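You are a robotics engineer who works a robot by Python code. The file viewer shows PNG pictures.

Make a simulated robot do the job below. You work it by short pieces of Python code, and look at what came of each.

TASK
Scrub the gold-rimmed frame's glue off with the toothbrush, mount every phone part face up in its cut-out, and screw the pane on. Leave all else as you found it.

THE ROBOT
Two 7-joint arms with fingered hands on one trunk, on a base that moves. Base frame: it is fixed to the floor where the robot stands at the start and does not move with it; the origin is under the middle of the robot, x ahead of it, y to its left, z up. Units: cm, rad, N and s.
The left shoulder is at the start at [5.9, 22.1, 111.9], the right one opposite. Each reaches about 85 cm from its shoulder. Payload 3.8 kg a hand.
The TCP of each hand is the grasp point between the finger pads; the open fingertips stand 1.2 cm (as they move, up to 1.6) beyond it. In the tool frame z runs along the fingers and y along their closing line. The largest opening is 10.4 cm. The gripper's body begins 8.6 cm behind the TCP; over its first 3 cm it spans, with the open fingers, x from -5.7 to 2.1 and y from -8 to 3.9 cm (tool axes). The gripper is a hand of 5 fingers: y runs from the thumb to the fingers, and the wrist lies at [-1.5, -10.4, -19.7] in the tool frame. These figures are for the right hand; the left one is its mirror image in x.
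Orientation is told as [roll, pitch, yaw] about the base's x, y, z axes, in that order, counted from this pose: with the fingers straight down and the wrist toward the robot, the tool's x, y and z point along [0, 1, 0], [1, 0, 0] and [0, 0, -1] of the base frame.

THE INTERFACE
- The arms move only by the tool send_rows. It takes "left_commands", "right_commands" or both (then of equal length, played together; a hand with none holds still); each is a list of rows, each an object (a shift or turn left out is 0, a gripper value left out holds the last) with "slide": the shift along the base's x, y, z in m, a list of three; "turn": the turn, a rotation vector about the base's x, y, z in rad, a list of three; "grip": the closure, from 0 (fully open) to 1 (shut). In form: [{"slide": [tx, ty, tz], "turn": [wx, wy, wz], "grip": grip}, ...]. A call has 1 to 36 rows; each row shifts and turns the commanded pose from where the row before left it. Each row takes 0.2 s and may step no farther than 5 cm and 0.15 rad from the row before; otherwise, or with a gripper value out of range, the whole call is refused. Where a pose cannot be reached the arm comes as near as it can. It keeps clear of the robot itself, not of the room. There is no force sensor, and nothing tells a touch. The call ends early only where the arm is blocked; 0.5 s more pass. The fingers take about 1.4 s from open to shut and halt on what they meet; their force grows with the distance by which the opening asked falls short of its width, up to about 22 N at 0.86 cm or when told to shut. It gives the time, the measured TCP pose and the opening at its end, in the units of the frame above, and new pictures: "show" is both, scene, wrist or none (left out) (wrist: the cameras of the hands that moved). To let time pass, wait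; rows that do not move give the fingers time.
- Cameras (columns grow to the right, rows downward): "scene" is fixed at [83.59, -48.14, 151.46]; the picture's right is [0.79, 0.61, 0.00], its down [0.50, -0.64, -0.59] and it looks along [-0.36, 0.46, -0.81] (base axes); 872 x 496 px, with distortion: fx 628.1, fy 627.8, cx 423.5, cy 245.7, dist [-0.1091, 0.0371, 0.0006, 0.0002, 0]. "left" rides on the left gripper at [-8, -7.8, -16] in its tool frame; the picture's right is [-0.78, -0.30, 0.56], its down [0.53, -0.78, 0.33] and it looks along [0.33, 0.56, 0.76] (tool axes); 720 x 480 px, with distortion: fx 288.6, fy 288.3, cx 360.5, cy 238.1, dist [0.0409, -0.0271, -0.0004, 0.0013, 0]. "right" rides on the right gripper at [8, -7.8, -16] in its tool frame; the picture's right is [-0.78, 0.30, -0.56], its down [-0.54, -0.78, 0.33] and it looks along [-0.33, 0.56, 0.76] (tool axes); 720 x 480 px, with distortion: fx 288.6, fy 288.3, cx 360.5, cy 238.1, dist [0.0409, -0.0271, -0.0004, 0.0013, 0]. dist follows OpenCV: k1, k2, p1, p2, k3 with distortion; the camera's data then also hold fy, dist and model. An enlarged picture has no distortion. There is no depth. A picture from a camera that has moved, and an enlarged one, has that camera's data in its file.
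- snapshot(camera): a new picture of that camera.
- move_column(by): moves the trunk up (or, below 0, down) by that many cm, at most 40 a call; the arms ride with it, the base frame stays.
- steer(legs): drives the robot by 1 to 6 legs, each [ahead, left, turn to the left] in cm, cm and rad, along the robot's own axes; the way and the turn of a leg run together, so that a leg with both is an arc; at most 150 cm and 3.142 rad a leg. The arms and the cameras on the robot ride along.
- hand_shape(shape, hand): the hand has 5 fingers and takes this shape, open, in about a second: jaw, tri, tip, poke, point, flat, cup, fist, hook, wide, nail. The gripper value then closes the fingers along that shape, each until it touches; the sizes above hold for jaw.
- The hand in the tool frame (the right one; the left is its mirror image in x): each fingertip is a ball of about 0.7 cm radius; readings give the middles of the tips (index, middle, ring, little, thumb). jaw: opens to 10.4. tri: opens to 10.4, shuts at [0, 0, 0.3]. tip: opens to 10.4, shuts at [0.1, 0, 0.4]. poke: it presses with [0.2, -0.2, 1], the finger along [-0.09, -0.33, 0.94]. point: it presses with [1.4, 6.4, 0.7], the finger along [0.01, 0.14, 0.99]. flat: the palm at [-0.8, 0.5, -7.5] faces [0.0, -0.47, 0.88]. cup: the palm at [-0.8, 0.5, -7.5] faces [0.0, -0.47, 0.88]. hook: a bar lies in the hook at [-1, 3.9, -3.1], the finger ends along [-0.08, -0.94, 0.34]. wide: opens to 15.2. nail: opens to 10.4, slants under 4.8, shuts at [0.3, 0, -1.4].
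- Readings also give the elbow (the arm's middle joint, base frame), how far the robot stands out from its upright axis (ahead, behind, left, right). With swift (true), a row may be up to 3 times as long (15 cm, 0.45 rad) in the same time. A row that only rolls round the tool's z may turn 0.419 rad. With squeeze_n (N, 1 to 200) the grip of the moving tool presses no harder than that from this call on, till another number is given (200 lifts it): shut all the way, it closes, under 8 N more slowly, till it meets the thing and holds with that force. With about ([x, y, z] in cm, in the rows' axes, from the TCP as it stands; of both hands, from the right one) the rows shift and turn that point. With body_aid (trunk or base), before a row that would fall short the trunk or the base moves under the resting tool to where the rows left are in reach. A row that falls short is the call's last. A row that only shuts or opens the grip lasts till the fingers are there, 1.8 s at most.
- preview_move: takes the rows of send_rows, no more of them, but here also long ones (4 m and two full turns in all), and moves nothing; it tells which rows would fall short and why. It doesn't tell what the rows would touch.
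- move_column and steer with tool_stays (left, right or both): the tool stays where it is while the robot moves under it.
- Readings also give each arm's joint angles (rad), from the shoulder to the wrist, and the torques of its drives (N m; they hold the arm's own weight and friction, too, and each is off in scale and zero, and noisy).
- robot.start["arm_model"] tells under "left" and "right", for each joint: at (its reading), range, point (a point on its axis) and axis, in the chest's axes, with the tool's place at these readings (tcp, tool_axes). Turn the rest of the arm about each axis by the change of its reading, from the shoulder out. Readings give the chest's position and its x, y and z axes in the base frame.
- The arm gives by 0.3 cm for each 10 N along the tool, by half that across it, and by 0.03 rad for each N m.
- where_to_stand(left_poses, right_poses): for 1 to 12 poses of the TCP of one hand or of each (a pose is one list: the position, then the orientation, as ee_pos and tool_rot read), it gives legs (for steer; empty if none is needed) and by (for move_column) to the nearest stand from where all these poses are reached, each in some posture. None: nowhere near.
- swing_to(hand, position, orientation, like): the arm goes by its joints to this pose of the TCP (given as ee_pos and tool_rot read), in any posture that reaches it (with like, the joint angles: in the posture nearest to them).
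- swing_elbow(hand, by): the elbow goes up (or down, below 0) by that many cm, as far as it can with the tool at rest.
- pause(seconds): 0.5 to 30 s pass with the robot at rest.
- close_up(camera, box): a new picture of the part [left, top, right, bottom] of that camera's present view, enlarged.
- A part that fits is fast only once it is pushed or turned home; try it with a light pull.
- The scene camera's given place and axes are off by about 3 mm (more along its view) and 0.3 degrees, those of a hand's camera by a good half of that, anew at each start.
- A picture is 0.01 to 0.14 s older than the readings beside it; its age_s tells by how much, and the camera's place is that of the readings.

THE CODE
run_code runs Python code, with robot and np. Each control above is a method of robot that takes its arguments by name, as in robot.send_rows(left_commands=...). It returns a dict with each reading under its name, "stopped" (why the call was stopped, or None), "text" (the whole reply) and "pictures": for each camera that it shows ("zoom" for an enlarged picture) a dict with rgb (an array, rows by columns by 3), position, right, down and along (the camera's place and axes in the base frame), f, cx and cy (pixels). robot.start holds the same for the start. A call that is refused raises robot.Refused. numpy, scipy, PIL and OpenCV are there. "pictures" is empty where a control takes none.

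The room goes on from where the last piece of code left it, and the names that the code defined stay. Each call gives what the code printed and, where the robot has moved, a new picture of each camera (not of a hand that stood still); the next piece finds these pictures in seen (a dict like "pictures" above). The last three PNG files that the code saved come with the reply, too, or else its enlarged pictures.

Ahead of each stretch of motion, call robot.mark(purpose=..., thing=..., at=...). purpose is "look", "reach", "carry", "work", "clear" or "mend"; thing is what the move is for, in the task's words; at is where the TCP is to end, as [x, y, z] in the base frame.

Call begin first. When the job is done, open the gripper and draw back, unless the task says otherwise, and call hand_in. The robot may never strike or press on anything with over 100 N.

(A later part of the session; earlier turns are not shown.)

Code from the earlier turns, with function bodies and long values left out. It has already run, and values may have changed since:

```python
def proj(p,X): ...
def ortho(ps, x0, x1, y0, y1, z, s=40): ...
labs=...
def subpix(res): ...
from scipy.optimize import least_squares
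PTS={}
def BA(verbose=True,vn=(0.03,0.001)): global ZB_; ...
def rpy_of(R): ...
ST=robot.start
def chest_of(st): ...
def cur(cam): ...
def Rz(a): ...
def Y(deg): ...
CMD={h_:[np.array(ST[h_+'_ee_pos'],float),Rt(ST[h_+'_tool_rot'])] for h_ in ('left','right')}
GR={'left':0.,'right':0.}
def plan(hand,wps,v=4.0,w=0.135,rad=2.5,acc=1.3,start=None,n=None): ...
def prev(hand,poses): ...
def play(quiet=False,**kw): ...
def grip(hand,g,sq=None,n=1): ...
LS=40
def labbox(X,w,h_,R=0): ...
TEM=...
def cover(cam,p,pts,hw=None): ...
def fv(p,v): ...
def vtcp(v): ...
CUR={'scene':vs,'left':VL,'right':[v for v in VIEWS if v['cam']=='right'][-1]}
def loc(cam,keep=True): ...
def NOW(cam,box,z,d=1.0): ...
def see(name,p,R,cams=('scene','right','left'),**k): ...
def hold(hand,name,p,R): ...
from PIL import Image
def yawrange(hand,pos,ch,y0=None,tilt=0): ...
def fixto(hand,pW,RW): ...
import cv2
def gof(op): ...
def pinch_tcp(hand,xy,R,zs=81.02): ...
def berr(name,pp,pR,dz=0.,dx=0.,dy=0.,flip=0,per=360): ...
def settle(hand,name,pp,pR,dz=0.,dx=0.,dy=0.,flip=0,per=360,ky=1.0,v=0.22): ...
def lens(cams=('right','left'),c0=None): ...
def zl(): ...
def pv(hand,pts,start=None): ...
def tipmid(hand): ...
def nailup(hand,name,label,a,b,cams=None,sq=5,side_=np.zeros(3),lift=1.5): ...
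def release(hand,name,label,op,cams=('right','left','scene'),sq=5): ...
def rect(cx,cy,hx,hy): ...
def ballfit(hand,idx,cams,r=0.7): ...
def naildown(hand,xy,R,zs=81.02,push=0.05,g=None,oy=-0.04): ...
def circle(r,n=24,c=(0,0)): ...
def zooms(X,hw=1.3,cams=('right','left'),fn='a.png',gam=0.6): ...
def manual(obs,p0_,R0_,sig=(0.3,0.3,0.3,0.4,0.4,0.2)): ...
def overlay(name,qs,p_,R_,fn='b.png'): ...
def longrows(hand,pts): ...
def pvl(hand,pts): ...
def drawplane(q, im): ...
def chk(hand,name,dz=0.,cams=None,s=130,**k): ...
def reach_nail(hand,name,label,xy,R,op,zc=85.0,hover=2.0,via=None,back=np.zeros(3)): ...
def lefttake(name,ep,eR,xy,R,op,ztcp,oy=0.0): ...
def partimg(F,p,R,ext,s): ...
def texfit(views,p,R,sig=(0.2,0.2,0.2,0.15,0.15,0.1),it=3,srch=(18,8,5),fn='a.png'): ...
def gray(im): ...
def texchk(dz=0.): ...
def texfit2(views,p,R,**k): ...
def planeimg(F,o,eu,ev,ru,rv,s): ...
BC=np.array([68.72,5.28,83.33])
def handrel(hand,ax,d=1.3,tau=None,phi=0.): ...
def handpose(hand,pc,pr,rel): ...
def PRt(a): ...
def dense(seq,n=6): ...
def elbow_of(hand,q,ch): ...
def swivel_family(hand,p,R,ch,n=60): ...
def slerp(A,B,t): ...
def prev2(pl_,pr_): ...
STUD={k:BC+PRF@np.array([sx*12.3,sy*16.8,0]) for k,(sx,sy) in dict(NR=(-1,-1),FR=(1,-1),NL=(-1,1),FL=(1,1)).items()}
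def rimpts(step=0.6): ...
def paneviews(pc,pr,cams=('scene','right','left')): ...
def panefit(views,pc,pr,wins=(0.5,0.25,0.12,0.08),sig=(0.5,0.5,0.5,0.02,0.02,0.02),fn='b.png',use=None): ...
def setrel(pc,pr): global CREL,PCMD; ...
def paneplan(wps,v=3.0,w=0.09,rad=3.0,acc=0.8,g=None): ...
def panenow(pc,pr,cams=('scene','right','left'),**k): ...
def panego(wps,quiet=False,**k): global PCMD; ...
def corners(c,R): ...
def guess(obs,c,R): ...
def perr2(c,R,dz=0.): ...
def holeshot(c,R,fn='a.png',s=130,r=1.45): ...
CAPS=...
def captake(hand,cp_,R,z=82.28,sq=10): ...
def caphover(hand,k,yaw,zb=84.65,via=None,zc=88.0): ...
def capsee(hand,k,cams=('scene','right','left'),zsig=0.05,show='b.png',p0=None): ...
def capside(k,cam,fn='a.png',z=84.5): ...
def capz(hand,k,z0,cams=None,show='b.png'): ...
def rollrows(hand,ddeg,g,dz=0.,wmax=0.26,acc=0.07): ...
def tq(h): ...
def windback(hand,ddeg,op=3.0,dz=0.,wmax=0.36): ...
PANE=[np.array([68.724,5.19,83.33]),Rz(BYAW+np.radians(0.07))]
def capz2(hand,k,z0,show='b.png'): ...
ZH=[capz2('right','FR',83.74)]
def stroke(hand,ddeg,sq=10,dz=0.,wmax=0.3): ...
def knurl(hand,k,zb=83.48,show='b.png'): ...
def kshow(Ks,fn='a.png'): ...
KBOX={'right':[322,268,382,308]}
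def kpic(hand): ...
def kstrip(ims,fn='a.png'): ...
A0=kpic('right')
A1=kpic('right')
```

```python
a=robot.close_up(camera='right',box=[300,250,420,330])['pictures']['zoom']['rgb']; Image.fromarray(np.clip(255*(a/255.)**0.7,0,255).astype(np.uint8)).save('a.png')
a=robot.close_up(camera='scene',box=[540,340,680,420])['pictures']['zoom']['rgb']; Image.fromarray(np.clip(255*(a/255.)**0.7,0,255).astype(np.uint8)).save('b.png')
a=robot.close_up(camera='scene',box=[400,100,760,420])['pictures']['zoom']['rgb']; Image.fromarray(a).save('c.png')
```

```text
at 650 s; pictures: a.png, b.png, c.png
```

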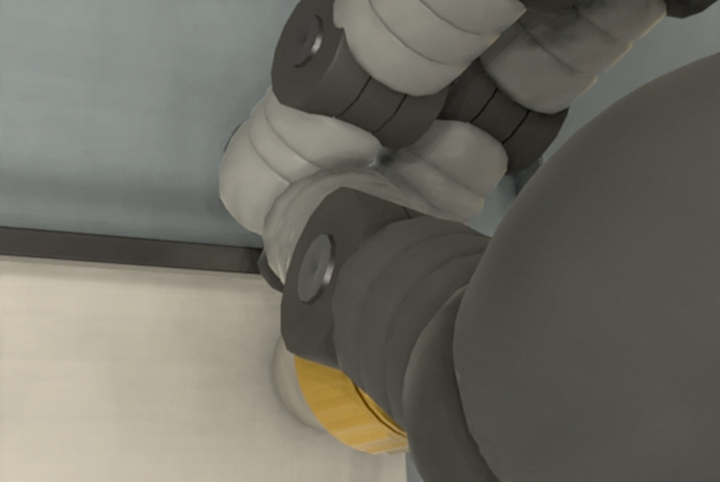

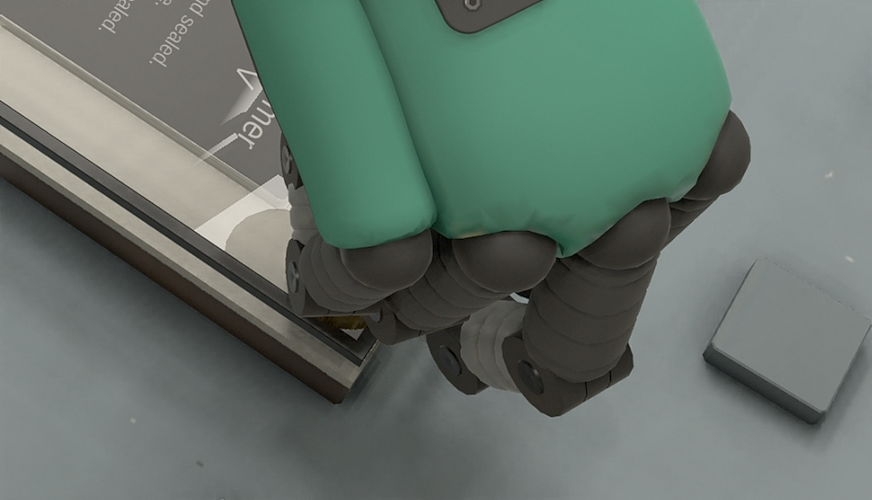

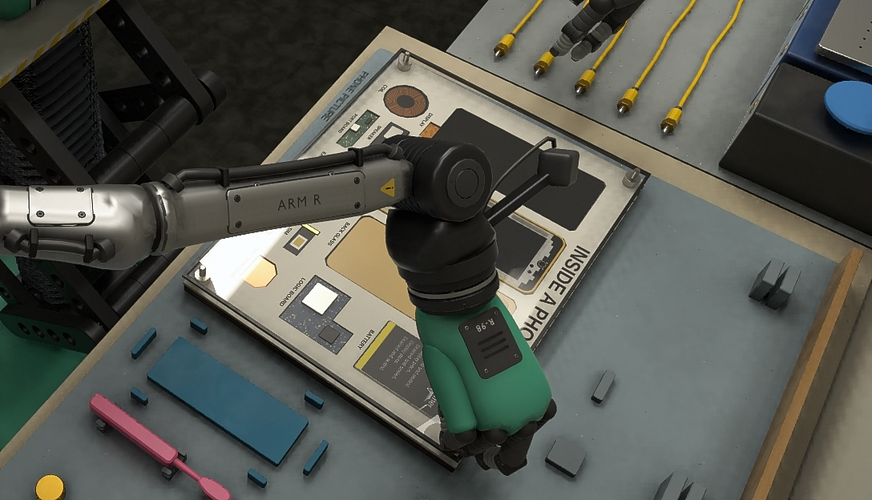

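```python
print(LS,ZB_,len(TEM),{i:PTS[i].round(2).tolist() for i in PTS}); print(BC,PANE,STUD)
def boardshift(cam='scene',R=100,thr=0.7,T0=None):
    """where the labels are now against PTS: returns angle, shift about the board's centre"""
    p=cur(cam); pts=[]
    for i in TEM: pts+=[PTS[i]+[dx,k*(labs[i][2]+R)/LS,0] for k in (0,-1,1) for dx in (-R/LS,R/LS)]
    F=[fv(q,CUR[cam]) for q in cover(cam,p,pts)]; A=[];B=[]
    for i in TEM:
        b_=labbox(PTS[i],labs[i][2],labs[i][3],R);G=cv2.GaussianBlur(gray(ortho(F,*b_,ZB_,LS)),(0,0),0.8)
        if G.std()<1: continue
        x,y,m=subpix(cv2.matchTemplate(G,TEM[i],cv2.TM_CCOEFF_NORMED))
        if m>thr: A.append(PTS[i][:2]);B.append(PTS[i][:2]+[-(y-R)/LS,-(x-R)/LS]); print(i,round(m,2),(B[-1]-A[-1]).round(3))
    A=np.array(A);B=np.array(B); c=PANE[0][:2]
    f=lambda x:((A-c)@Rz(x[0])[:2,:2].T+c+x[1:]-B).ravel()
    s=least_squares(f,np.zeros(3),loss='soft_l1',f_scale=0.03)
    print('turn %.2f deg, shift'%np.degrees(s.x[0]),s.x[1:].round(3),'res',np.abs(s.fun).max().round(3)); return s.x
xb=boardshift()
Image.fromarray(ortho(NOW('scene',(50,86,-16,27),82),50,86,-16,27,ZB_,s=18)).save('a.png')
```

```text
40 82.30010311388237 19 {0: [61.62, 16.94, 82.3], 1: [62.46, 8.35, 82.3], 10: [58.53, -7.99, 82.3], 11: [55.99, 11.57, 82.3], 12: [56.47, 5.78, 82.3], 13: [56.38, 1.17, 82.3], 14: [56.6, -3.63, 82.3], 15: [80.8, 11.06, 82.3], 16: [80.9, 7.81, 82.3], 17: [81.0, 3.55, 82.3], 18: [81.1, 0.05, 82.3], 2: [63.11, -0.04, 82.3], 3: [71.13, -7.5, 82.3], 4: [63.62, -7.73, 82.3], 5: [56.01, 17.78, 82.3], 6: [58.67, 12.25, 82.3], 7: [59.56, 7.07, 82.3], 8: [59.33, 2.46, 82.3], 9: [59.37, -2.74, 82.3], 'cFR': [82.73, -12.32, 82.3], 'cNR': [55.73, -13.09, 82.3], 'pFR': [81.5, -11.16, 83.18], 'pNR': [56.89, -11.86, 83.18], 'sFR':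 [81.49, -11.15, 84.3], 'sNR': [56.89, -11.86, 84.29]}
[68.72  5.28 83.33] [array([68.724,  5.19 , 83.33 ]), array([[ 0.99956707, -0.02942223,  0.        ],
       [ 0.02942223,  0.99956707,  0.        ],
       [ 0.        ,  0.        ,  1.        ]])] {'NR': array([ 56.89866901, -11.86019059,  83.33      ]), 'FR': array([ 81.48888491, -11.16644576,  83.33      ]), 'NL': array([55.95111509, 21.72644576, 83.33      ]), 'FL': array([80.54133099, 22.42019059, 83.33      ])}
0 0.92 [ 0.219 -0.586]
2 0.74 [-0.452 -0.636]
3 0.91 [-0.752 -0.947]
4 0.82 [-0.757 -0.658]
5 0.97 [ 0.246 -0.373]
6 0.87 [ 0.032 -0.471]
10 0.75 [-0.768 -0.456]
11 0.78 [ 0.01  -0.366]
15 0.95 [-0.053 -1.341]
16 0.95 [-0.159 -1.343]
17 0.93 [-0.318 -1.341]
turn -2.25 deg, shift [-0.254 -0.862] res 0.02
at 650 s; pictures: a.png
```

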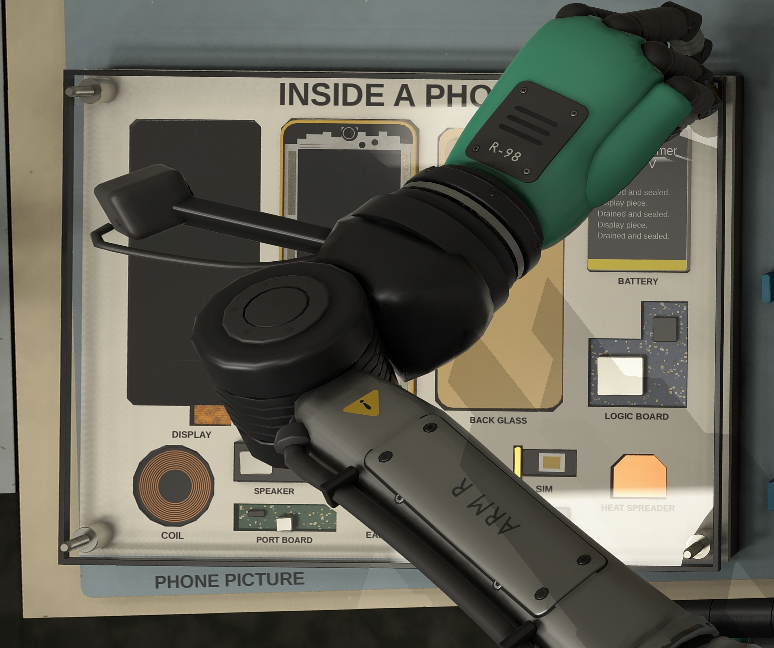

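```python
import copy
B0_=dict(PTS=copy.deepcopy(PTS),TEM=copy.deepcopy(TEM),STUD=copy.deepcopy(STUD),PANE=copy.deepcopy(PANE),BC=np.array(BC).copy())
BT=np.zeros(3)   # board's turn and shift about the old pane centre, since the pane was laid
def setboard(x):
    global BT
    BT=np.array(x,float); c=B0_['PANE'][0].copy(); Q=Rz(BT[0]); t=np.array([BT[1],BT[2],0])
    mv=lambda P:Q@(np.array(P,float)-c)+c+t
    for k in B0_['PTS']: PTS[k]=mv(B0_['PTS'][k])
    for k in STUD: STUD[k]=mv(B0_['STUD'][k])
    PANE[0]=mv(B0_['PANE'][0]); PANE[1]=Q@B0_['PANE'][1]
    for k,im in B0_['TEM'].items():
        h_,w_=im.shape; M=cv2.getRotationMatrix2D(((w_-1)/2,(h_-1)/2),np.degrees(BT[0]),1)
        TEM[k]=cv2.warpAffine(im,M,(w_,h_),flags=cv2.INTER_CUBIC,borderMode=cv2.BORDER_REPLICATE)
def updboard(R=60,thr=0.75):
    x=boardshift(R=R,thr=thr)      # about the present pane centre
    setboard([BT[0]+x[0],BT[1]+x[1],BT[2]+x[2]]); print('board in all: %.2f deg'%np.degrees(BT[0]),BT[1:].round(2)); return x
setboard(xb); updboard(R=20)
print({k:v[:2].round(2) for k,v in STUD.items()})
pt,Qt=loc('right')
print('cap axis in tool',(Qt.T@(np.array([*STUD['FR'][:2],84.67])-pt)).round(2))
print('tips world',np.round([pt+Qt@np.array(t) for t in ST['right_fingertips']],2))
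Image.fromarray(capside('FR','right')).save('a.png')
```

```text
0 0.98 [-0.001  0.007]
2 1.0 [-0.003  0.   ]
3 1.0 [0.002 0.002]
4 0.96 [-0.001 -0.001]
5 1.0 [0.    0.001]
6 0.98 [ 0.003 -0.007]
10 0.98 [ 0.001 -0.002]
11 0.95 [ 0.002 -0.009]
15 1.0 [-0.005  0.003]
16 0.99 [-0.005 -0.   ]
17 0.96 [0.004 0.002]
turn 0.01 deg, shift [-0. -0.] res 0.008
board in all: -2.24 deg [-0.25 -0.86]
{'NR': array([ 55.99, -12.25]), 'FR': array([ 80.59, -12.52]), 'NL': array([56.35, 21.35]), 'FL': array([80.95, 21.08])}
right 2 labels, mean off [-0.058 -0.041  0.   ] sd [0.002 0.001 0.   ]
  right tcp [ 81.67 -11.2   84.78] vs cmd [0.26 0.02 0.05] dn [-0.031  0.013 -0.021 -0.    -0.     0.   ]
cap axis in tool [-1.65 -0.44  0.08]
tips world [[ 82.43 -10.65  84.51]
 [ 82.05 -12.39  84.42]
 [ 80.02 -13.27  91.3 ]
 [ 79.43 -14.26  91.71]
 [ 81.75 -11.1   84.84]]
at 650 s; pictures: a.png
```

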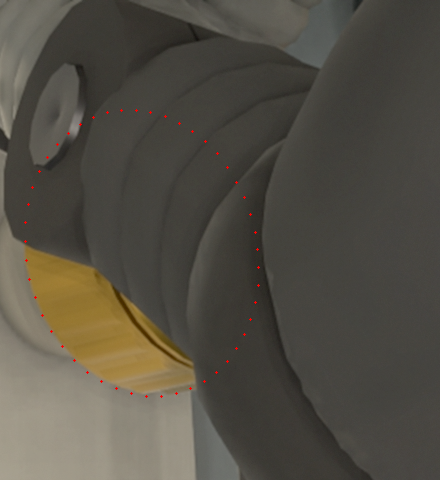

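```python
def centre(hand,k,z=84.75,R=None):
    pt,Qt=vtcp(CUR[hand]); R=Y(np.degrees(np.arctan2(Qt[1,1],Qt[0,1]))) if R is None else R
    tg=np.array([*STUD[k][:2],z])-R@np.array([0,0.08,0]); return fixto(hand,tg,R)
cs,Rs=CMD['right']; pt,Qt=vtcp(CUR['right'])
# the arm is deflected by the contact: aim from the free arm's usual offset
tg=np.array([*STUD['FR'][:2],84.75])-Rs@np.array([0,0.08,0])+np.array([0.0,-0.03,-0.03])
robot.mark(purpose='mend',thing='screw cap of the pane (far right)',at=[float(x) for x in tg])
p1=cs+Rs@np.array([0.45,0,0])+[0,0,0.1]
rows=[(p1,Rs,gof(1.5)),(p1,Rs,gof(3.6)),(p1+Rs@np.array([0,-0.3,0]),Rs,gof(3.6))]
rows+=plan('right',[(tg,Rs,gof(3.6),0.7)],start=rows[-1][:2]); rows=[(a,b,g if i<3 else gof(3.6)) for i,(a,b,g) in enumerate(rows)]
print(prev('right',rows)); play(right=rows)
updboard(R=30)
z=capz2('right','FR',83.47); pt,Qt=vtcp(CUR['right']); print('cap axis in tool',(Qt.T@(np.array([*STUD['FR'][:2],84.67])-pt)).round(2))
Image.fromarray(capside('FR','right')).save('a.png')
```

```text
every row is in reach
right t 652.7 pos [ 80.6  -12.61  84.74] err [ 0.09 -0.1   0.02] [ 0.002 -0.005 -0.001] open 3.67 q [ 1.82  0.7  -1.88  1.75  0.9  -1.3   1.67] elb [52.15, -35.1, 112.93] tau [17.14, -0.48, 10.57, 0.34, -0.46, -0.03, -0.05]
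0 0.99 [ 0.001 -0.003]
2 0.99 [ 0.005 -0.003]
3 0.98 [-0.001 -0.009]
4 0.93 [-0.002 -0.003]
5 0.99 [ 0.002 -0.004]
6 0.97 [ 0.001 -0.002]
10 0.98 [-0.001 -0.002]
11 0.95 [ 0.004 -0.006]
15 1.0 [ 0.002 -0.003]
16 0.99 [-0.006 -0.001]
17 0.96 [-0.002  0.003]
18 0.76 [0.003 0.006]
turn 0.00 deg, shift [ 0.001 -0.002] res 0.008
board in all: -2.24 deg [-0.25 -0.86]
right 2 labels, mean off [0.031 0.017 0.   ] sd [0.    0.007 0.   ]
  right tcp [ 80.66 -12.51  84.76] vs cmd [0.15 0.   0.04] dn [-0.04  -0.023 -0.007  0.    -0.     0.   ]
pane [68.454  4.293 83.33 ] d [-0.016 -0.033  0.   ] [-0. -0.  0.] sd [0.009 0.03  0.   ] [0. 0. 0.]
   view 0  far n9 -0.002±0.014 right n1 0.000±0.000
cap p [ 80.572 -12.549  84.638] rpy [ 0.03 -0.04  0.  ] h 1.19 sd [0.002 0.002 0.008] [0.11 0.11 0.06] inl [19, 70]
  underside z 83.448
cap axis in tool [-0.04 -0.07  0.09]
at 653 s; pictures: scene, right, b.png, a.png
```

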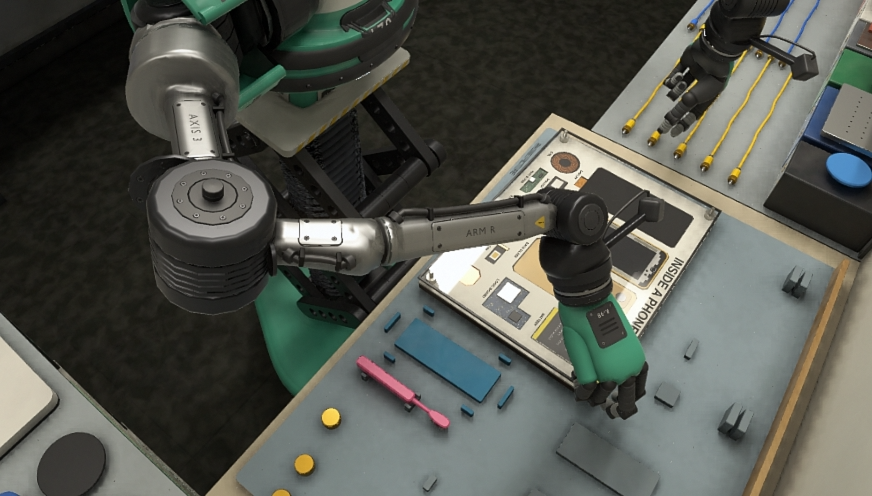

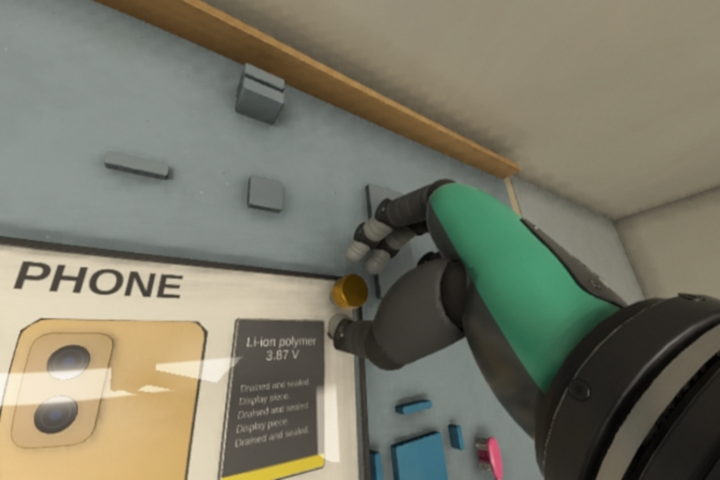

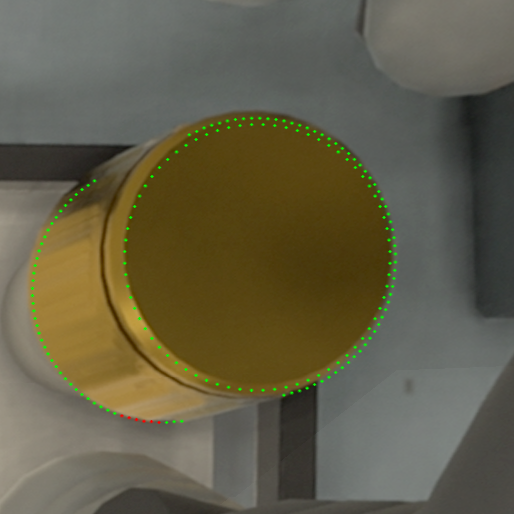

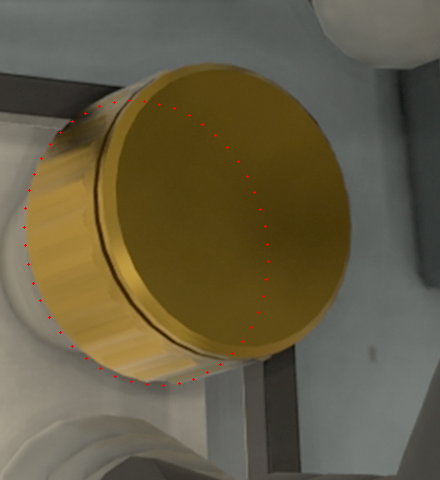

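```python
KBOX['right']=[322,270,382,310]
def kstrip(ims,fn='a.png'):
    Image.fromarray(np.hstack([i[20:470,40:400] for i in ims])).save(fn)
robot.mark(purpose='work',thing='screw cap of the pane (far right)',at=[80.6,-12.55,84.75])
grip('right',1.0,sq=15); A0=kpic('right')
play(squeeze_n=15,right=rollrows('right',-10,1.0)); A1=kpic('right'); print(ST['right_fingertips'])
kstrip([A0,A1])
```

```text
right t 654.4 pos [ 80.56 -12.63  84.72] err [ 0.05 -0.12  0.  ] [ 0.003 -0.007 -0.003] open 1.17 q [ 1.82  0.7  -1.88  1.75  0.9  -1.3   1.67] elb [51.94, -35.68, 112.73] tau [16.93, -0.84, 10.99, 0.4, -0.67, 0.27, 0.12]
tips [[0.86, 1.0, 0.34], [-0.95, 1.13, 0.38], [-2.49, -0.65, -5.73], [-3.65, -0.75, -6.35], [0.03, -1.26, 0.27]]
right t 655.4 pos [ 80.62 -12.41  84.65] err [ 0.11  0.1  -0.07] [ 0.002 -0.006  0.002] open 1.06 q [ 1.8   0.64 -1.86  1.71  0.92 -1.42  1.81] elb [52.82, -34.21, 112.42] tau [18.41, 0.26, 10.67, -0.34, -0.65, -1.36, 0.02]
[[0.88, 0.83, 0.19], [-0.95, 1.22, 0.31], [-2.51, -0.63, -6.49], [-3.6, -0.59, -6.85], [-0.34, -1.12, 0.14]]
at 655 s; pictures: scene, right, a.png
```

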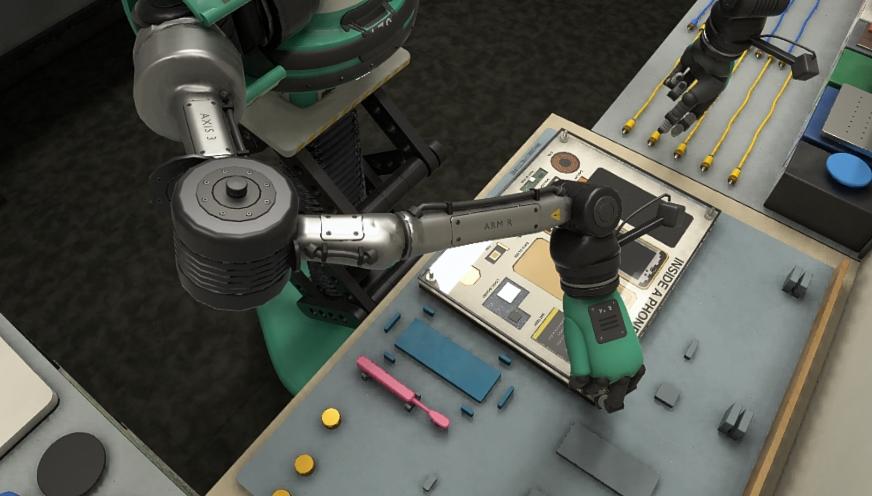

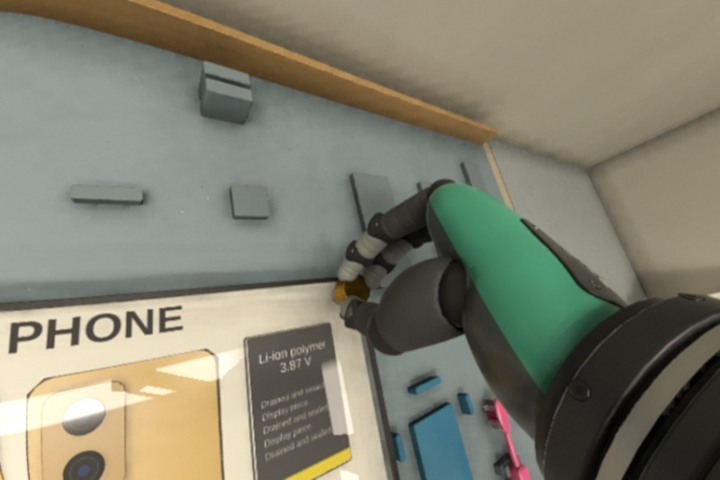

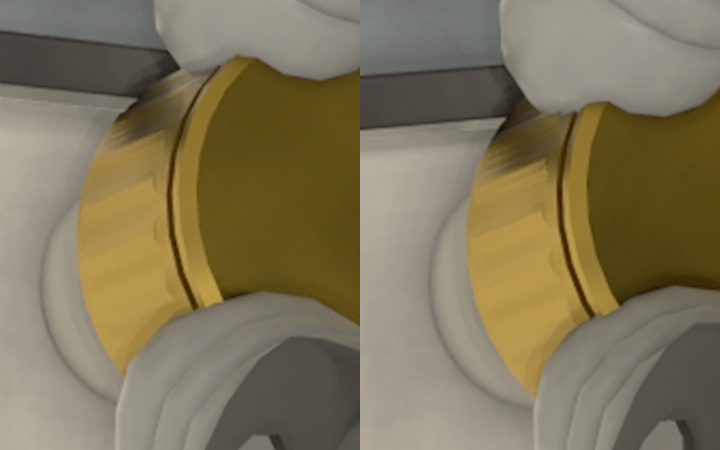

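```python
ch=chest_of(ST)
for k in ('NR','NL','FL'):
    for h in ('right','left'):
        for y0 in ((35,90,-20) if h=='right' else (-35,-90,20)):
            r_=yawrange(h,np.array([*STUD[k][:2],84.75]),ch,y0=y0)
            if r_ is not None: print(k,h,y0,r_); break
for i in range(3):
    print(i,'right',[yawrange('right',np.array([*CAPS[i][:2],82.3]),ch,y0=y0) for y0 in (0,60)])
for yw in (-60,-90,-120):
    r=robot.where_to_stand(left_poses=[[*map(float,CAPS[0][:2]),82.3,*map(float,rpy_of(Y(yw)))]]); print(yw,r['text'][:200])
kstrip([A0,A1])
```

```text
NR right 90 [60, 260]
NR left -35 [-215, 55]
NL right 35 [-40, 190]
NL left -90 [-255, -55]
FL right 35 [-15, 90]
FL left -35 [-135, 145]
0 right [[-125, 210], [-125, 210]]
1 right [[-140, 195], [-15, 195]]
2 right [[-150, 180], [-25, 180]]
-60 legs: [[-7.5, -15.0, 0.0]]
by: 0.0
-90 legs: [[-7.5, -15.0, 0.0], [0.0, 0.0, -0.262]]
by: 0.0
-120 legs: [[-7.5, -22.5, 0.0], [0.0, 0.0, -0.262]]
by: 0.0
at 655 s; pictures: scene, a.png
```

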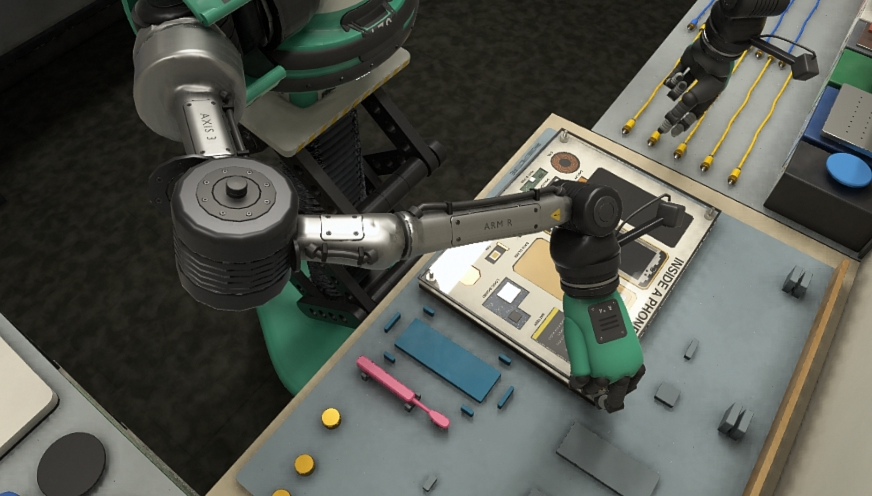

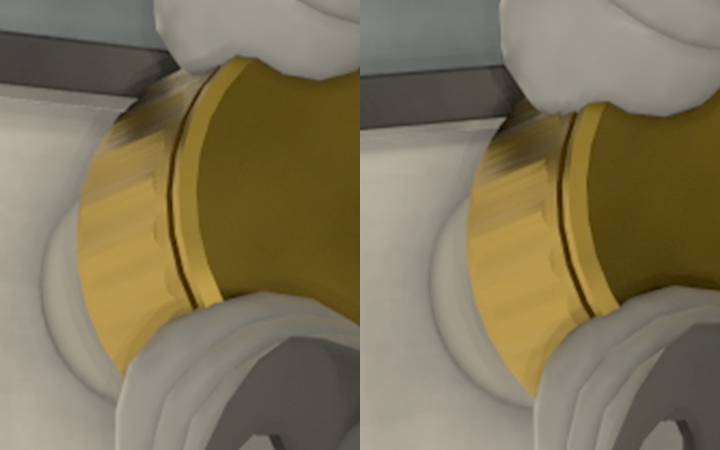

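```python
print(CAPS)
def capfetch(i,yaw,via=None,up=2.6):
    cs,Rs=CMD['right']; R=Y(yaw); tg=np.array(CAPS[i],float)+[0,0,2.6]
    d=tg-cs; d[2]=0; u=d/np.linalg.norm(d)
    rows=[(cs,Rs,gof(3.4))]; g0=GR['right']; GR['right']=gof(3.4)
    y0=np.degrees(np.arctan2(Rs[1,1],Rs[0,1]))
    wps=[(cs+[0,0,up],Rs,gof(3.4),1.5)]+(via or [])+[(tg-u*2+[0,0,2.5],R,gof(3.4),4),(tg,R,gof(3.4),1.5)]
    rows+=plan('right',wps,rad=2.0); GR['right']=g0
    ts=[prev('right',rows)] if len(rows)<=36 else [pvl('right',[(w[0],w[1]) for w in wps])]
    print(len(rows),ts)
    if 'every row' not in ts[0]: return None
    robot.mark(purpose='reach',thing='screw cap',at=[float(x) for x in tg])
    play(right=rows); loc('right')
    cp_,cR=see('cap',np.array(CAPS[i],float),np.eye(3),cams=('right',),sig=(0.3,0.3,0.001,0.001,0.001,0.001),wins=(0.25,0.12,0.06),show='a.png')
    return cp_
cp_=capfetch(0,90,via=[(np.array([70,-23,89.]),Y(30),gof(3.4),4)])
```

```text
[array([ 58.3 , -34.18,  82.21]), array([ 59.68, -40.07,  82.21]), array([ 60.4 , -44.46,  82.21]), array([ 75.2 , -33.66,  82.21])]
23 ['every row is in reach']
right t 661.7 pos [ 58.37 -34.3   84.68] err [ 0.07 -0.12 -0.13] [ 0.002  0.004 -0.003] open 3.62 q [ 1.81  1.67 -1.85  1.86  2.17 -1.3  -1.53] elb [27.86, -48.4, 110.99] tau [7.7, -0.8, 10.82, 1.34, 0.8, 0.05, 0.04]
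right 16 labels, mean off [0.097 0.34  0.   ] sd [0.036 0.052 0.   ]
  right tcp [ 58.34 -34.3   84.71] vs cmd [ 0.04 -0.12 -0.1 ] dn [-0.063  0.012 -0.049 -0.001  0.001 -0.   ]
cap p [ 58.282 -34.202  82.21 ] rpy [-0.01  0.01 -0.  ] h 1.19 sd [0.004 0.005 0.001] [0.06 0.06 0.06] inl [19, 56, 44]
at 662 s; pictures: scene, right, a.png
```

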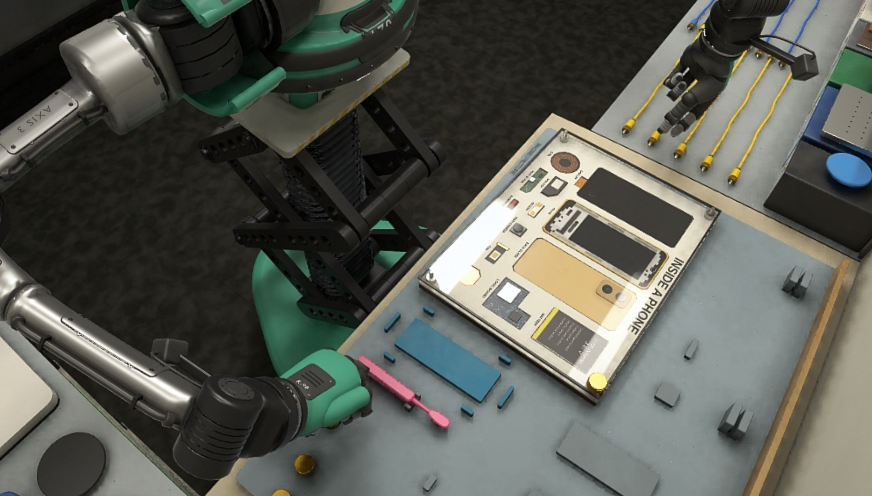

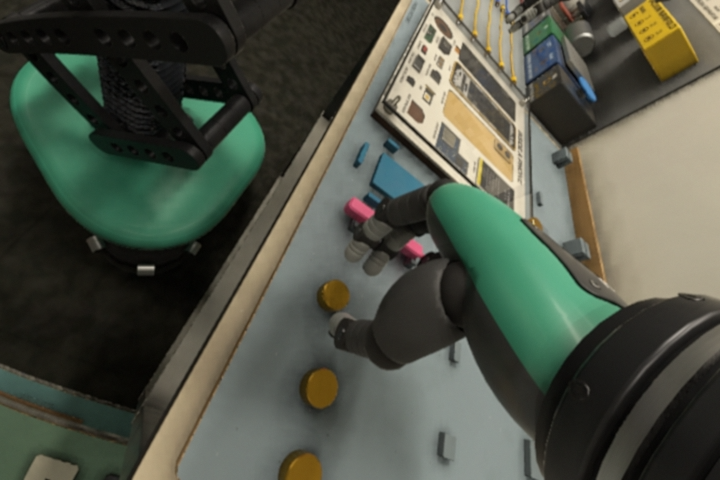

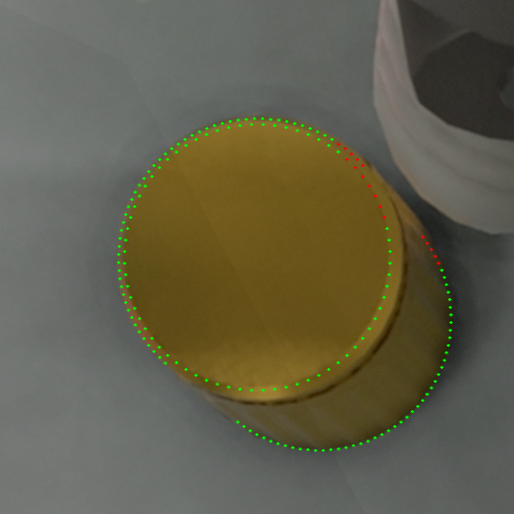

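```python
updboard(R=30)
robot.mark(purpose='reach',thing='screw cap',at=[float(cp_[0]),float(cp_[1]),82.28])
a,b=captake('right',cp_,Y(90),z=82.28,sq=10)
print(a)
```

```text
0 0.99 [ 0.002 -0.002]
1 1.0 [-0.002  0.001]
2 0.99 [ 0.004 -0.002]
3 0.98 [-0.002 -0.009]
4 0.92 [-0.004 -0.001]
5 0.99 [ 0.003 -0.002]
6 0.96 [ 0.003 -0.003]
7 1.0 [-0.001  0.001]
8 0.95 [ 0.005 -0.003]
9 0.85 [0.012 0.007]
10 0.92 [-0.003  0.   ]
11 0.96 [ 0.004 -0.004]
12 0.77 [-0.003 -0.004]
14 0.97 [0.003 0.002]
15 1.0 [ 0.002 -0.004]
16 0.99 [-0.006 -0.002]
17 0.96 [-0.002  0.002]
18 0.89 [-0.002  0.003]
turn -0.00 deg, shift [ 0.001 -0.001] res 0.012
board in all: -2.24 deg [-0.25 -0.87]
right t 663.0 pos [ 58.46 -34.17  82.45] err [ 0.21 -0.01  0.07] [ 0.004  0.006 -0.001] open 3.19 q [ 1.78  1.65 -1.87  1.84  2.17 -1.24 -1.57] elb [28.3, -48.13, 111.08] tau [7.24, -0.46, 10.28, 1.05, 0.78, 0.11, -0.04]
right t 664.5 pos [ 58.44 -34.2   82.47] err [ 0.19 -0.04  0.09] [ 0.004  0.005 -0.001] open 1.57 q [ 1.78  1.65 -1.87  1.84  2.17 -1.24 -1.57] elb [28.43, -48.44, 110.92] tau [8.1, -0.71, 10.57, 1.37, 0.77, -0.15, 0.07]
tips [[0.91, 1.35, 0.39], [-0.78, 1.29, 0.36], [-2.46, -0.67, -5.97], [-3.61, -0.76, -6.62], [0.0, -1.66, 0.16]]
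right 17 labels, mean off [0.188 0.2   0.   ] sd [0.044 0.054 0.   ]
  right tcp [ 58.34 -34.22  82.48] vs cmd [ 0.09 -0.06  0.1 ] dn [-0.072 -0.039 -0.029 -0.    -0.001 -0.001]
cap p [ 58.28  -34.195  82.21 ] rpy [-0.  0. -0.] h 1.19 sd [0.005 0.011 0.001] [0.06 0.06 0.06] inl [13, 5, 32]
cap top in tool [0.06 0.03 0.27]
[ 58.2803863  -34.19472977  82.2100045 ]
at 665 s; pictures: scene, right, a.png
```

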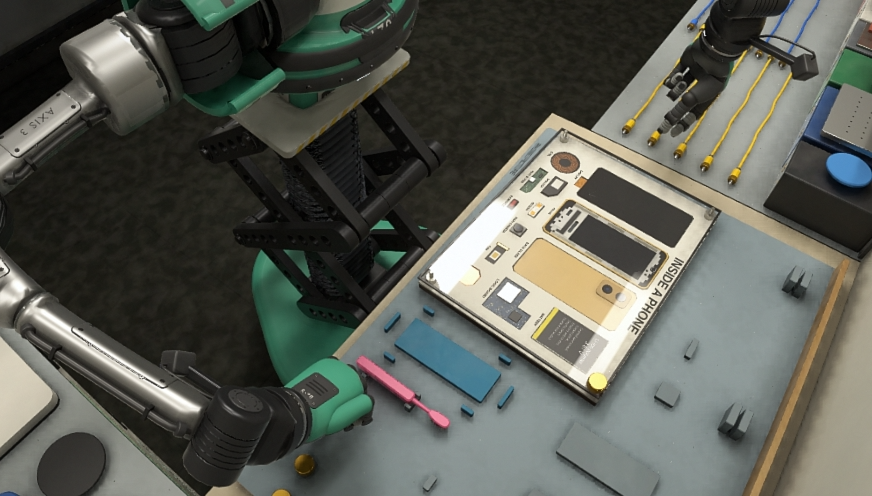

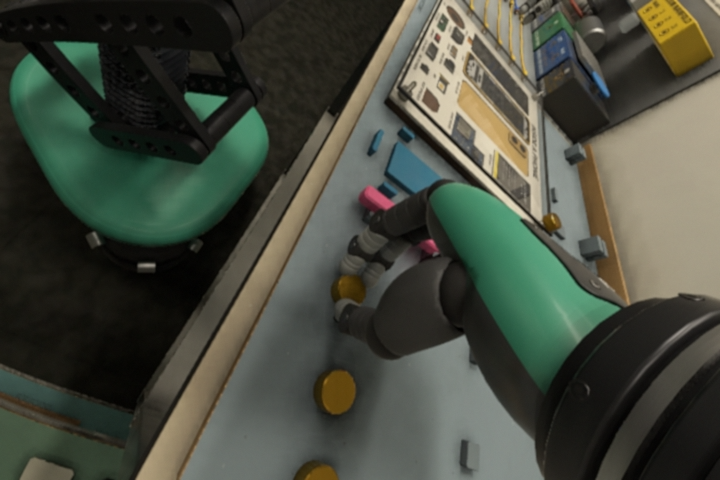

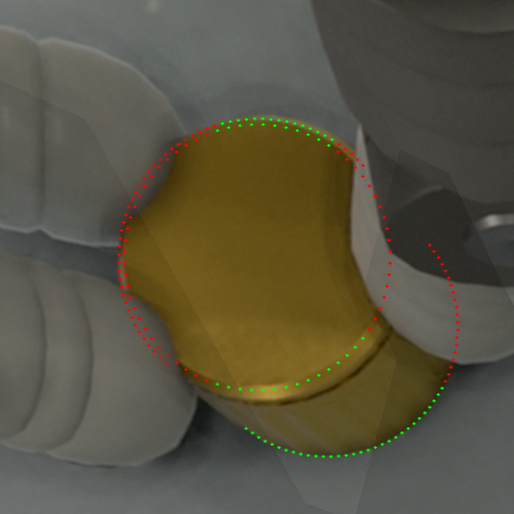

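```python
cs,Rs=CMD['right']; c2=cs+[0,0,-0.3]
robot.mark(purpose='mend',thing='screw cap',at=[float(x) for x in c2])
play(right=[(cs,Rs,gof(2.7)),(cs+[0,0,-0.2],Rs,gof(2.7)),(c2,Rs,gof(2.7)),(c2,Rs,1.0)],squeeze_n=10); print(ST['right_fingertips'])
loc('right')
a,b=see('cap',cp_,np.eye(3),cams=('right',),sig=(0.3,0.3,0.001,0.001,0.001,0.001),wins=(0.25,0.12,0.06),show='a.png')
hold('right','cap',a,b); pt,Qt=vtcp(CUR['right']); print('cap top in tool',(Qt.T@(a-pt)).round(2))
```

```text
right t 666.8 pos [ 58.34 -34.14  82.23] err [0.09 0.02 0.15] [0.009 0.006 0.002] open 1.64 q [ 1.77  1.65 -1.88  1.84  2.17 -1.24 -1.58] elb [28.32, -48.33, 110.78] tau [7.13, 0.1, 9.05, 0.7, 0.02, -0.04, 0.04]
[[0.9, 1.35, 0.4], [-0.85, 1.51, 0.49], [-2.47, -0.74, -5.47], [-3.61, -0.82, -6.19], [0.01, -1.86, 0.23]]
right 17 labels, mean off [0.186 0.376 0.   ] sd [0.115 0.093 0.   ]
  right tcp [ 58.28 -34.19  82.24] vs cmd [ 0.03 -0.03  0.15] dn [-0.047 -0.018  0.016 -0.002 -0.001  0.001]
cap p [ 58.274 -34.164  82.21 ] rpy [-0.  0. -0.] h 1.19 sd [0.005 0.009 0.001] [0.06 0.06 0.06] inl [11, 12, 46]
cap top in tool [0.01 0.02 0.03]
at 667 s; pictures: scene, a.png
```

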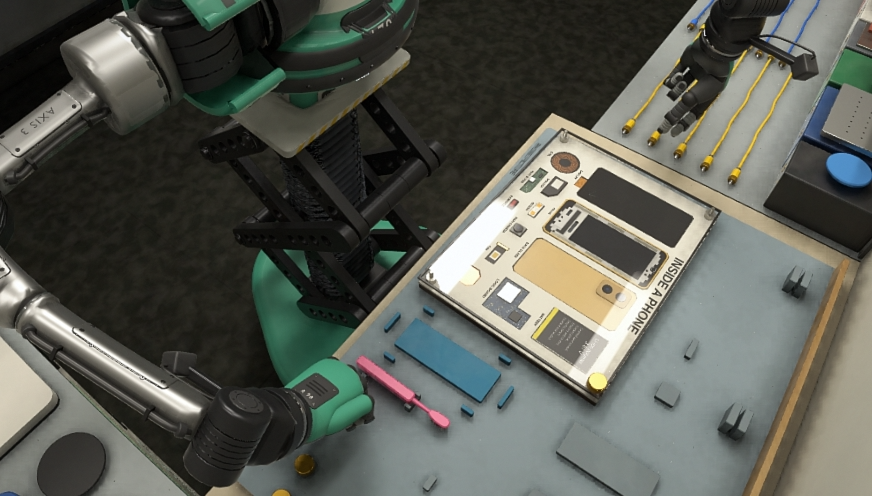

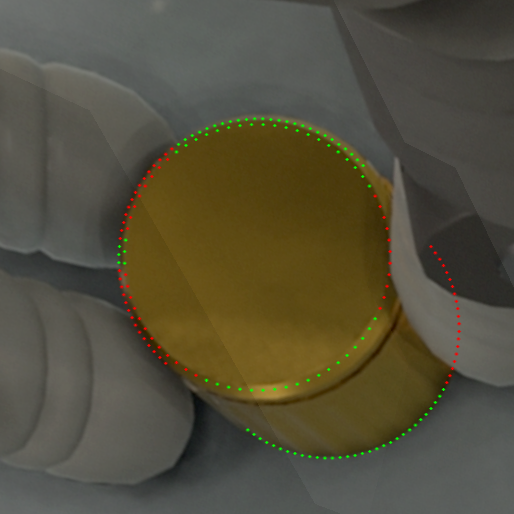

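```python
tgt=np.array([*STUD['NR'][:2],84.8])
print(pvl('right',[(CMD['right'][0]+[0,0,5],Y(90)),(tgt+[0,0,3],Y(200)),(tgt,Y(200)),(tgt,Y(130)),(tgt,Y(65)),(tgt,Y(160)),(tgt,Y(255))]))
if caphover('right','NR',200):
    a,b=capsee('right','NR',cams=('scene','right'))
    Image.fromarray(np.hstack([capside('NR','scene'),capside('NR','right')])).save('a.png')
```

```text
every row is in reach
every row is in reach
right t 671.3 pos [ 56.22 -12.32  85.74] err [ 0.24 -0.11  0.03] [-0.004  0.003 -0.004] open 1.4 q [ 1.79  0.74 -1.8   1.95  2.02 -1.79 -2.27] elb [51.32, -36.39, 112.18] tau [14.24, -0.33, 9.9, 1.17, 0.6, -0.61, 0.01]
right 3 labels, mean off [-0.1    0.107  0.   ] sd [0.008 0.006 0.   ]
  right tcp [ 56.15 -12.21  85.81] vs cmd [ 0.17 -0.    0.09] dn [ 0.011 -0.001 -0.024 -0.     0.     0.   ]
cap p [ 56.126 -12.192  85.814] rpy [0.02 0.07 0.  ] h 1.19 sd [0.015 0.014 0.029] [0.17 0.17 0.06] inl [53, 25, 3, 26]
  cap - stud [0.137 0.058] underside z 84.62  predicted [0.141 0.024] 84.59
at 671 s; pictures: scene, right, b.png, a.png
```

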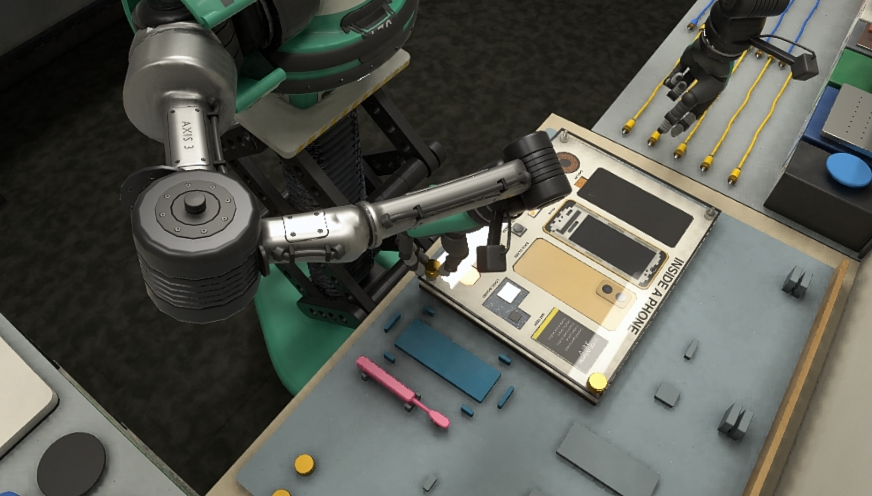

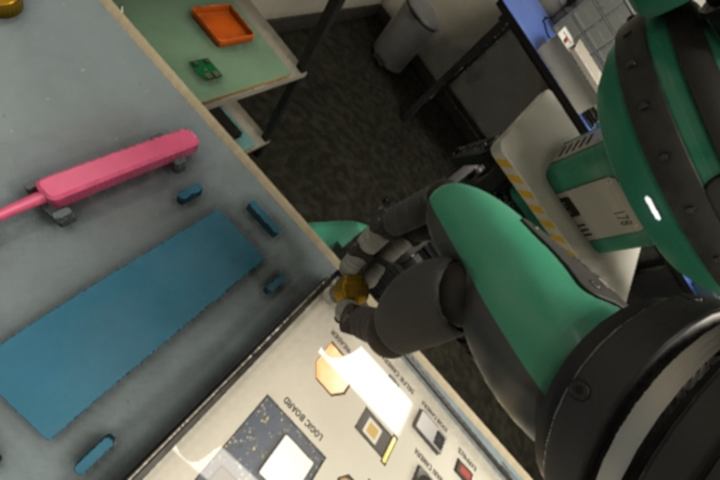

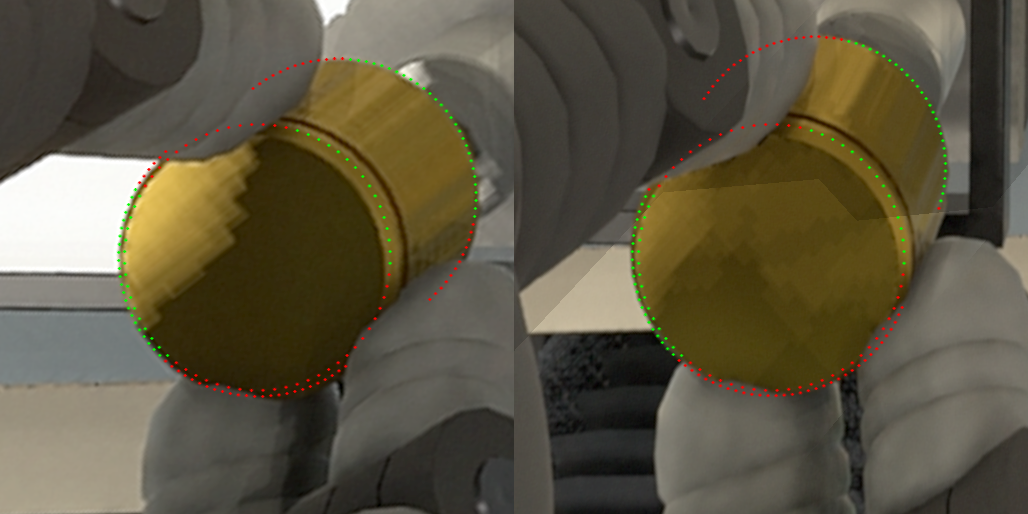

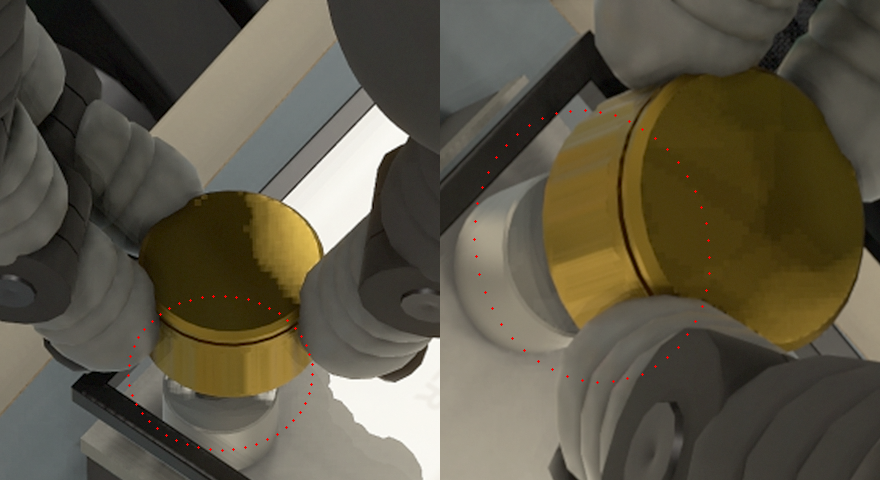

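```python
def capnudge(hand,k,a,dz,gain=1.0):
    cs,Rs=CMD[hand]; d=np.r_[(STUD[k]-a)[:2]*gain,dz]
    n=max(2,int(np.ceil(abs(dz)/0.25))+1)
    rows=[(cs+np.r_[d[:2]*min(1,(i+1)/1.5),dz*max(0,i)/(n-1)],Rs,1.0) for i in range(n)]
    play(**{hand:rows})
robot.mark(purpose='carry',thing='screw cap',at=[*map(float,STUD['NR'][:2]),85.0])
capnudge('right','NR',a,-0.2)
a,b=capsee('right','NR',cams=('scene','right'))
```

```text
right t 672.0 pos [ 55.9  -12.45  85.57] err [ 0.06 -0.18  0.06] [-0.004  0.003 -0.004] open 1.37 q [ 1.79  0.75 -1.81  1.96  2.01 -1.79 -2.27] elb [51.1, -36.72, 112.03] tau [14.48, -0.26, 9.98, 1.34, 0.68, -0.7, 0.03]
right 4 labels, mean off [-0.03 -0.02  0.  ] sd [0.009 0.023 0.   ]
  right tcp [ 55.9  -12.33  85.61] vs cmd [ 0.06 -0.07  0.09] dn [ 0.031  0.017 -0.052 -0.001  0.001  0.   ]
cap p [ 55.904 -12.304  85.644] rpy [ 0.07  0.08 -0.  ] h 1.19 sd [0.014 0.012 0.026] [0.17 0.17 0.06] inl [70, 30, 5, 26]
  cap - stud [-0.084 -0.054] underside z 84.45  predicted [-0.112 -0.097] 84.39
at 672 s; pictures: scene, b.png
```

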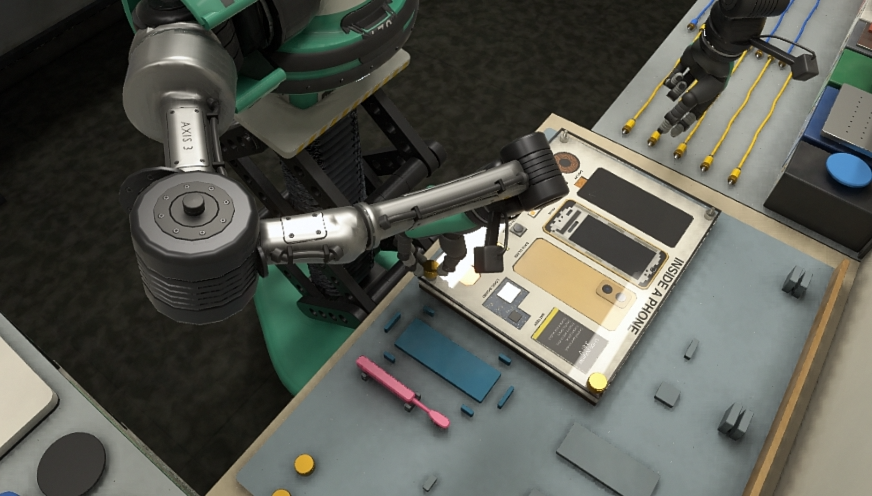

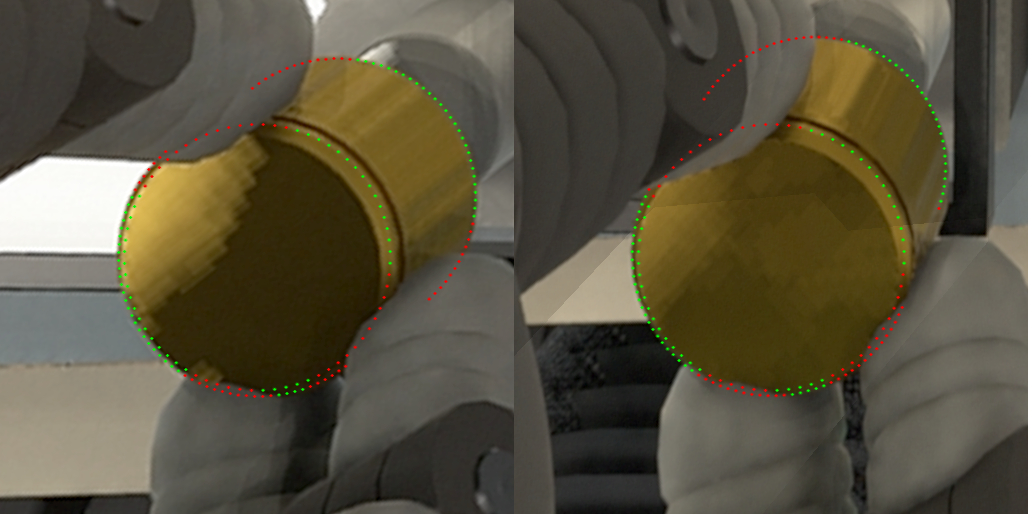

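```python
t0=tq('right')
capnudge('right','NR',a,-0.7,gain=0.6)
print('dtau',(tq('right')-t0).round(2),ST['right_fingertips'])
a,b=capsee('right','NR',cams=('scene','right'),zsig=0.2)
Image.fromarray(np.hstack([capside('NR','scene'),capside('NR','right')])).save('a.png')
```

```text
right t 673.2 pos [ 55.94 -12.4   84.88] err [ 0.05 -0.17  0.07] [-0.003  0.002 -0.006] open 1.35 q [ 1.78  0.74 -1.81  1.95  2.   -1.78 -2.27] elb [51.34, -36.4, 111.93] tau [12.84, -0.55, 8.53, 1.59, 1.07, -0.27, -0.04]
dtau [-1.64 -0.29 -1.45  0.25  0.39  0.43 -0.07] [[0.86, 1.23, 0.47], [-0.87, 1.26, 0.36], [-2.47, -0.37, -6.63], [-3.67, -0.54, -7.06], [0.07, -1.64, 0.33]]
right 2 labels, mean off [-0.125  0.015  0.   ] sd [0.002 0.009 0.   ]
  right tcp [ 55.96 -12.27  84.93] vs cmd [ 0.08 -0.04  0.11] dn [ 0.008  0.058 -0.066 -0.     0.    -0.   ]
cap p [ 56.017 -12.262  85.041] rpy [-0.17 -0.09  0.  ] h 1.19 sd [0.015 0.012 0.028] [0.16 0.17 0.06] inl [65, 27, 18, 33]
  cap - stud [ 0.029 -0.011] underside z 83.85  predicted [-0.045 -0.034] 83.71
at 673 s; pictures: scene, right, b.png, a.png
```

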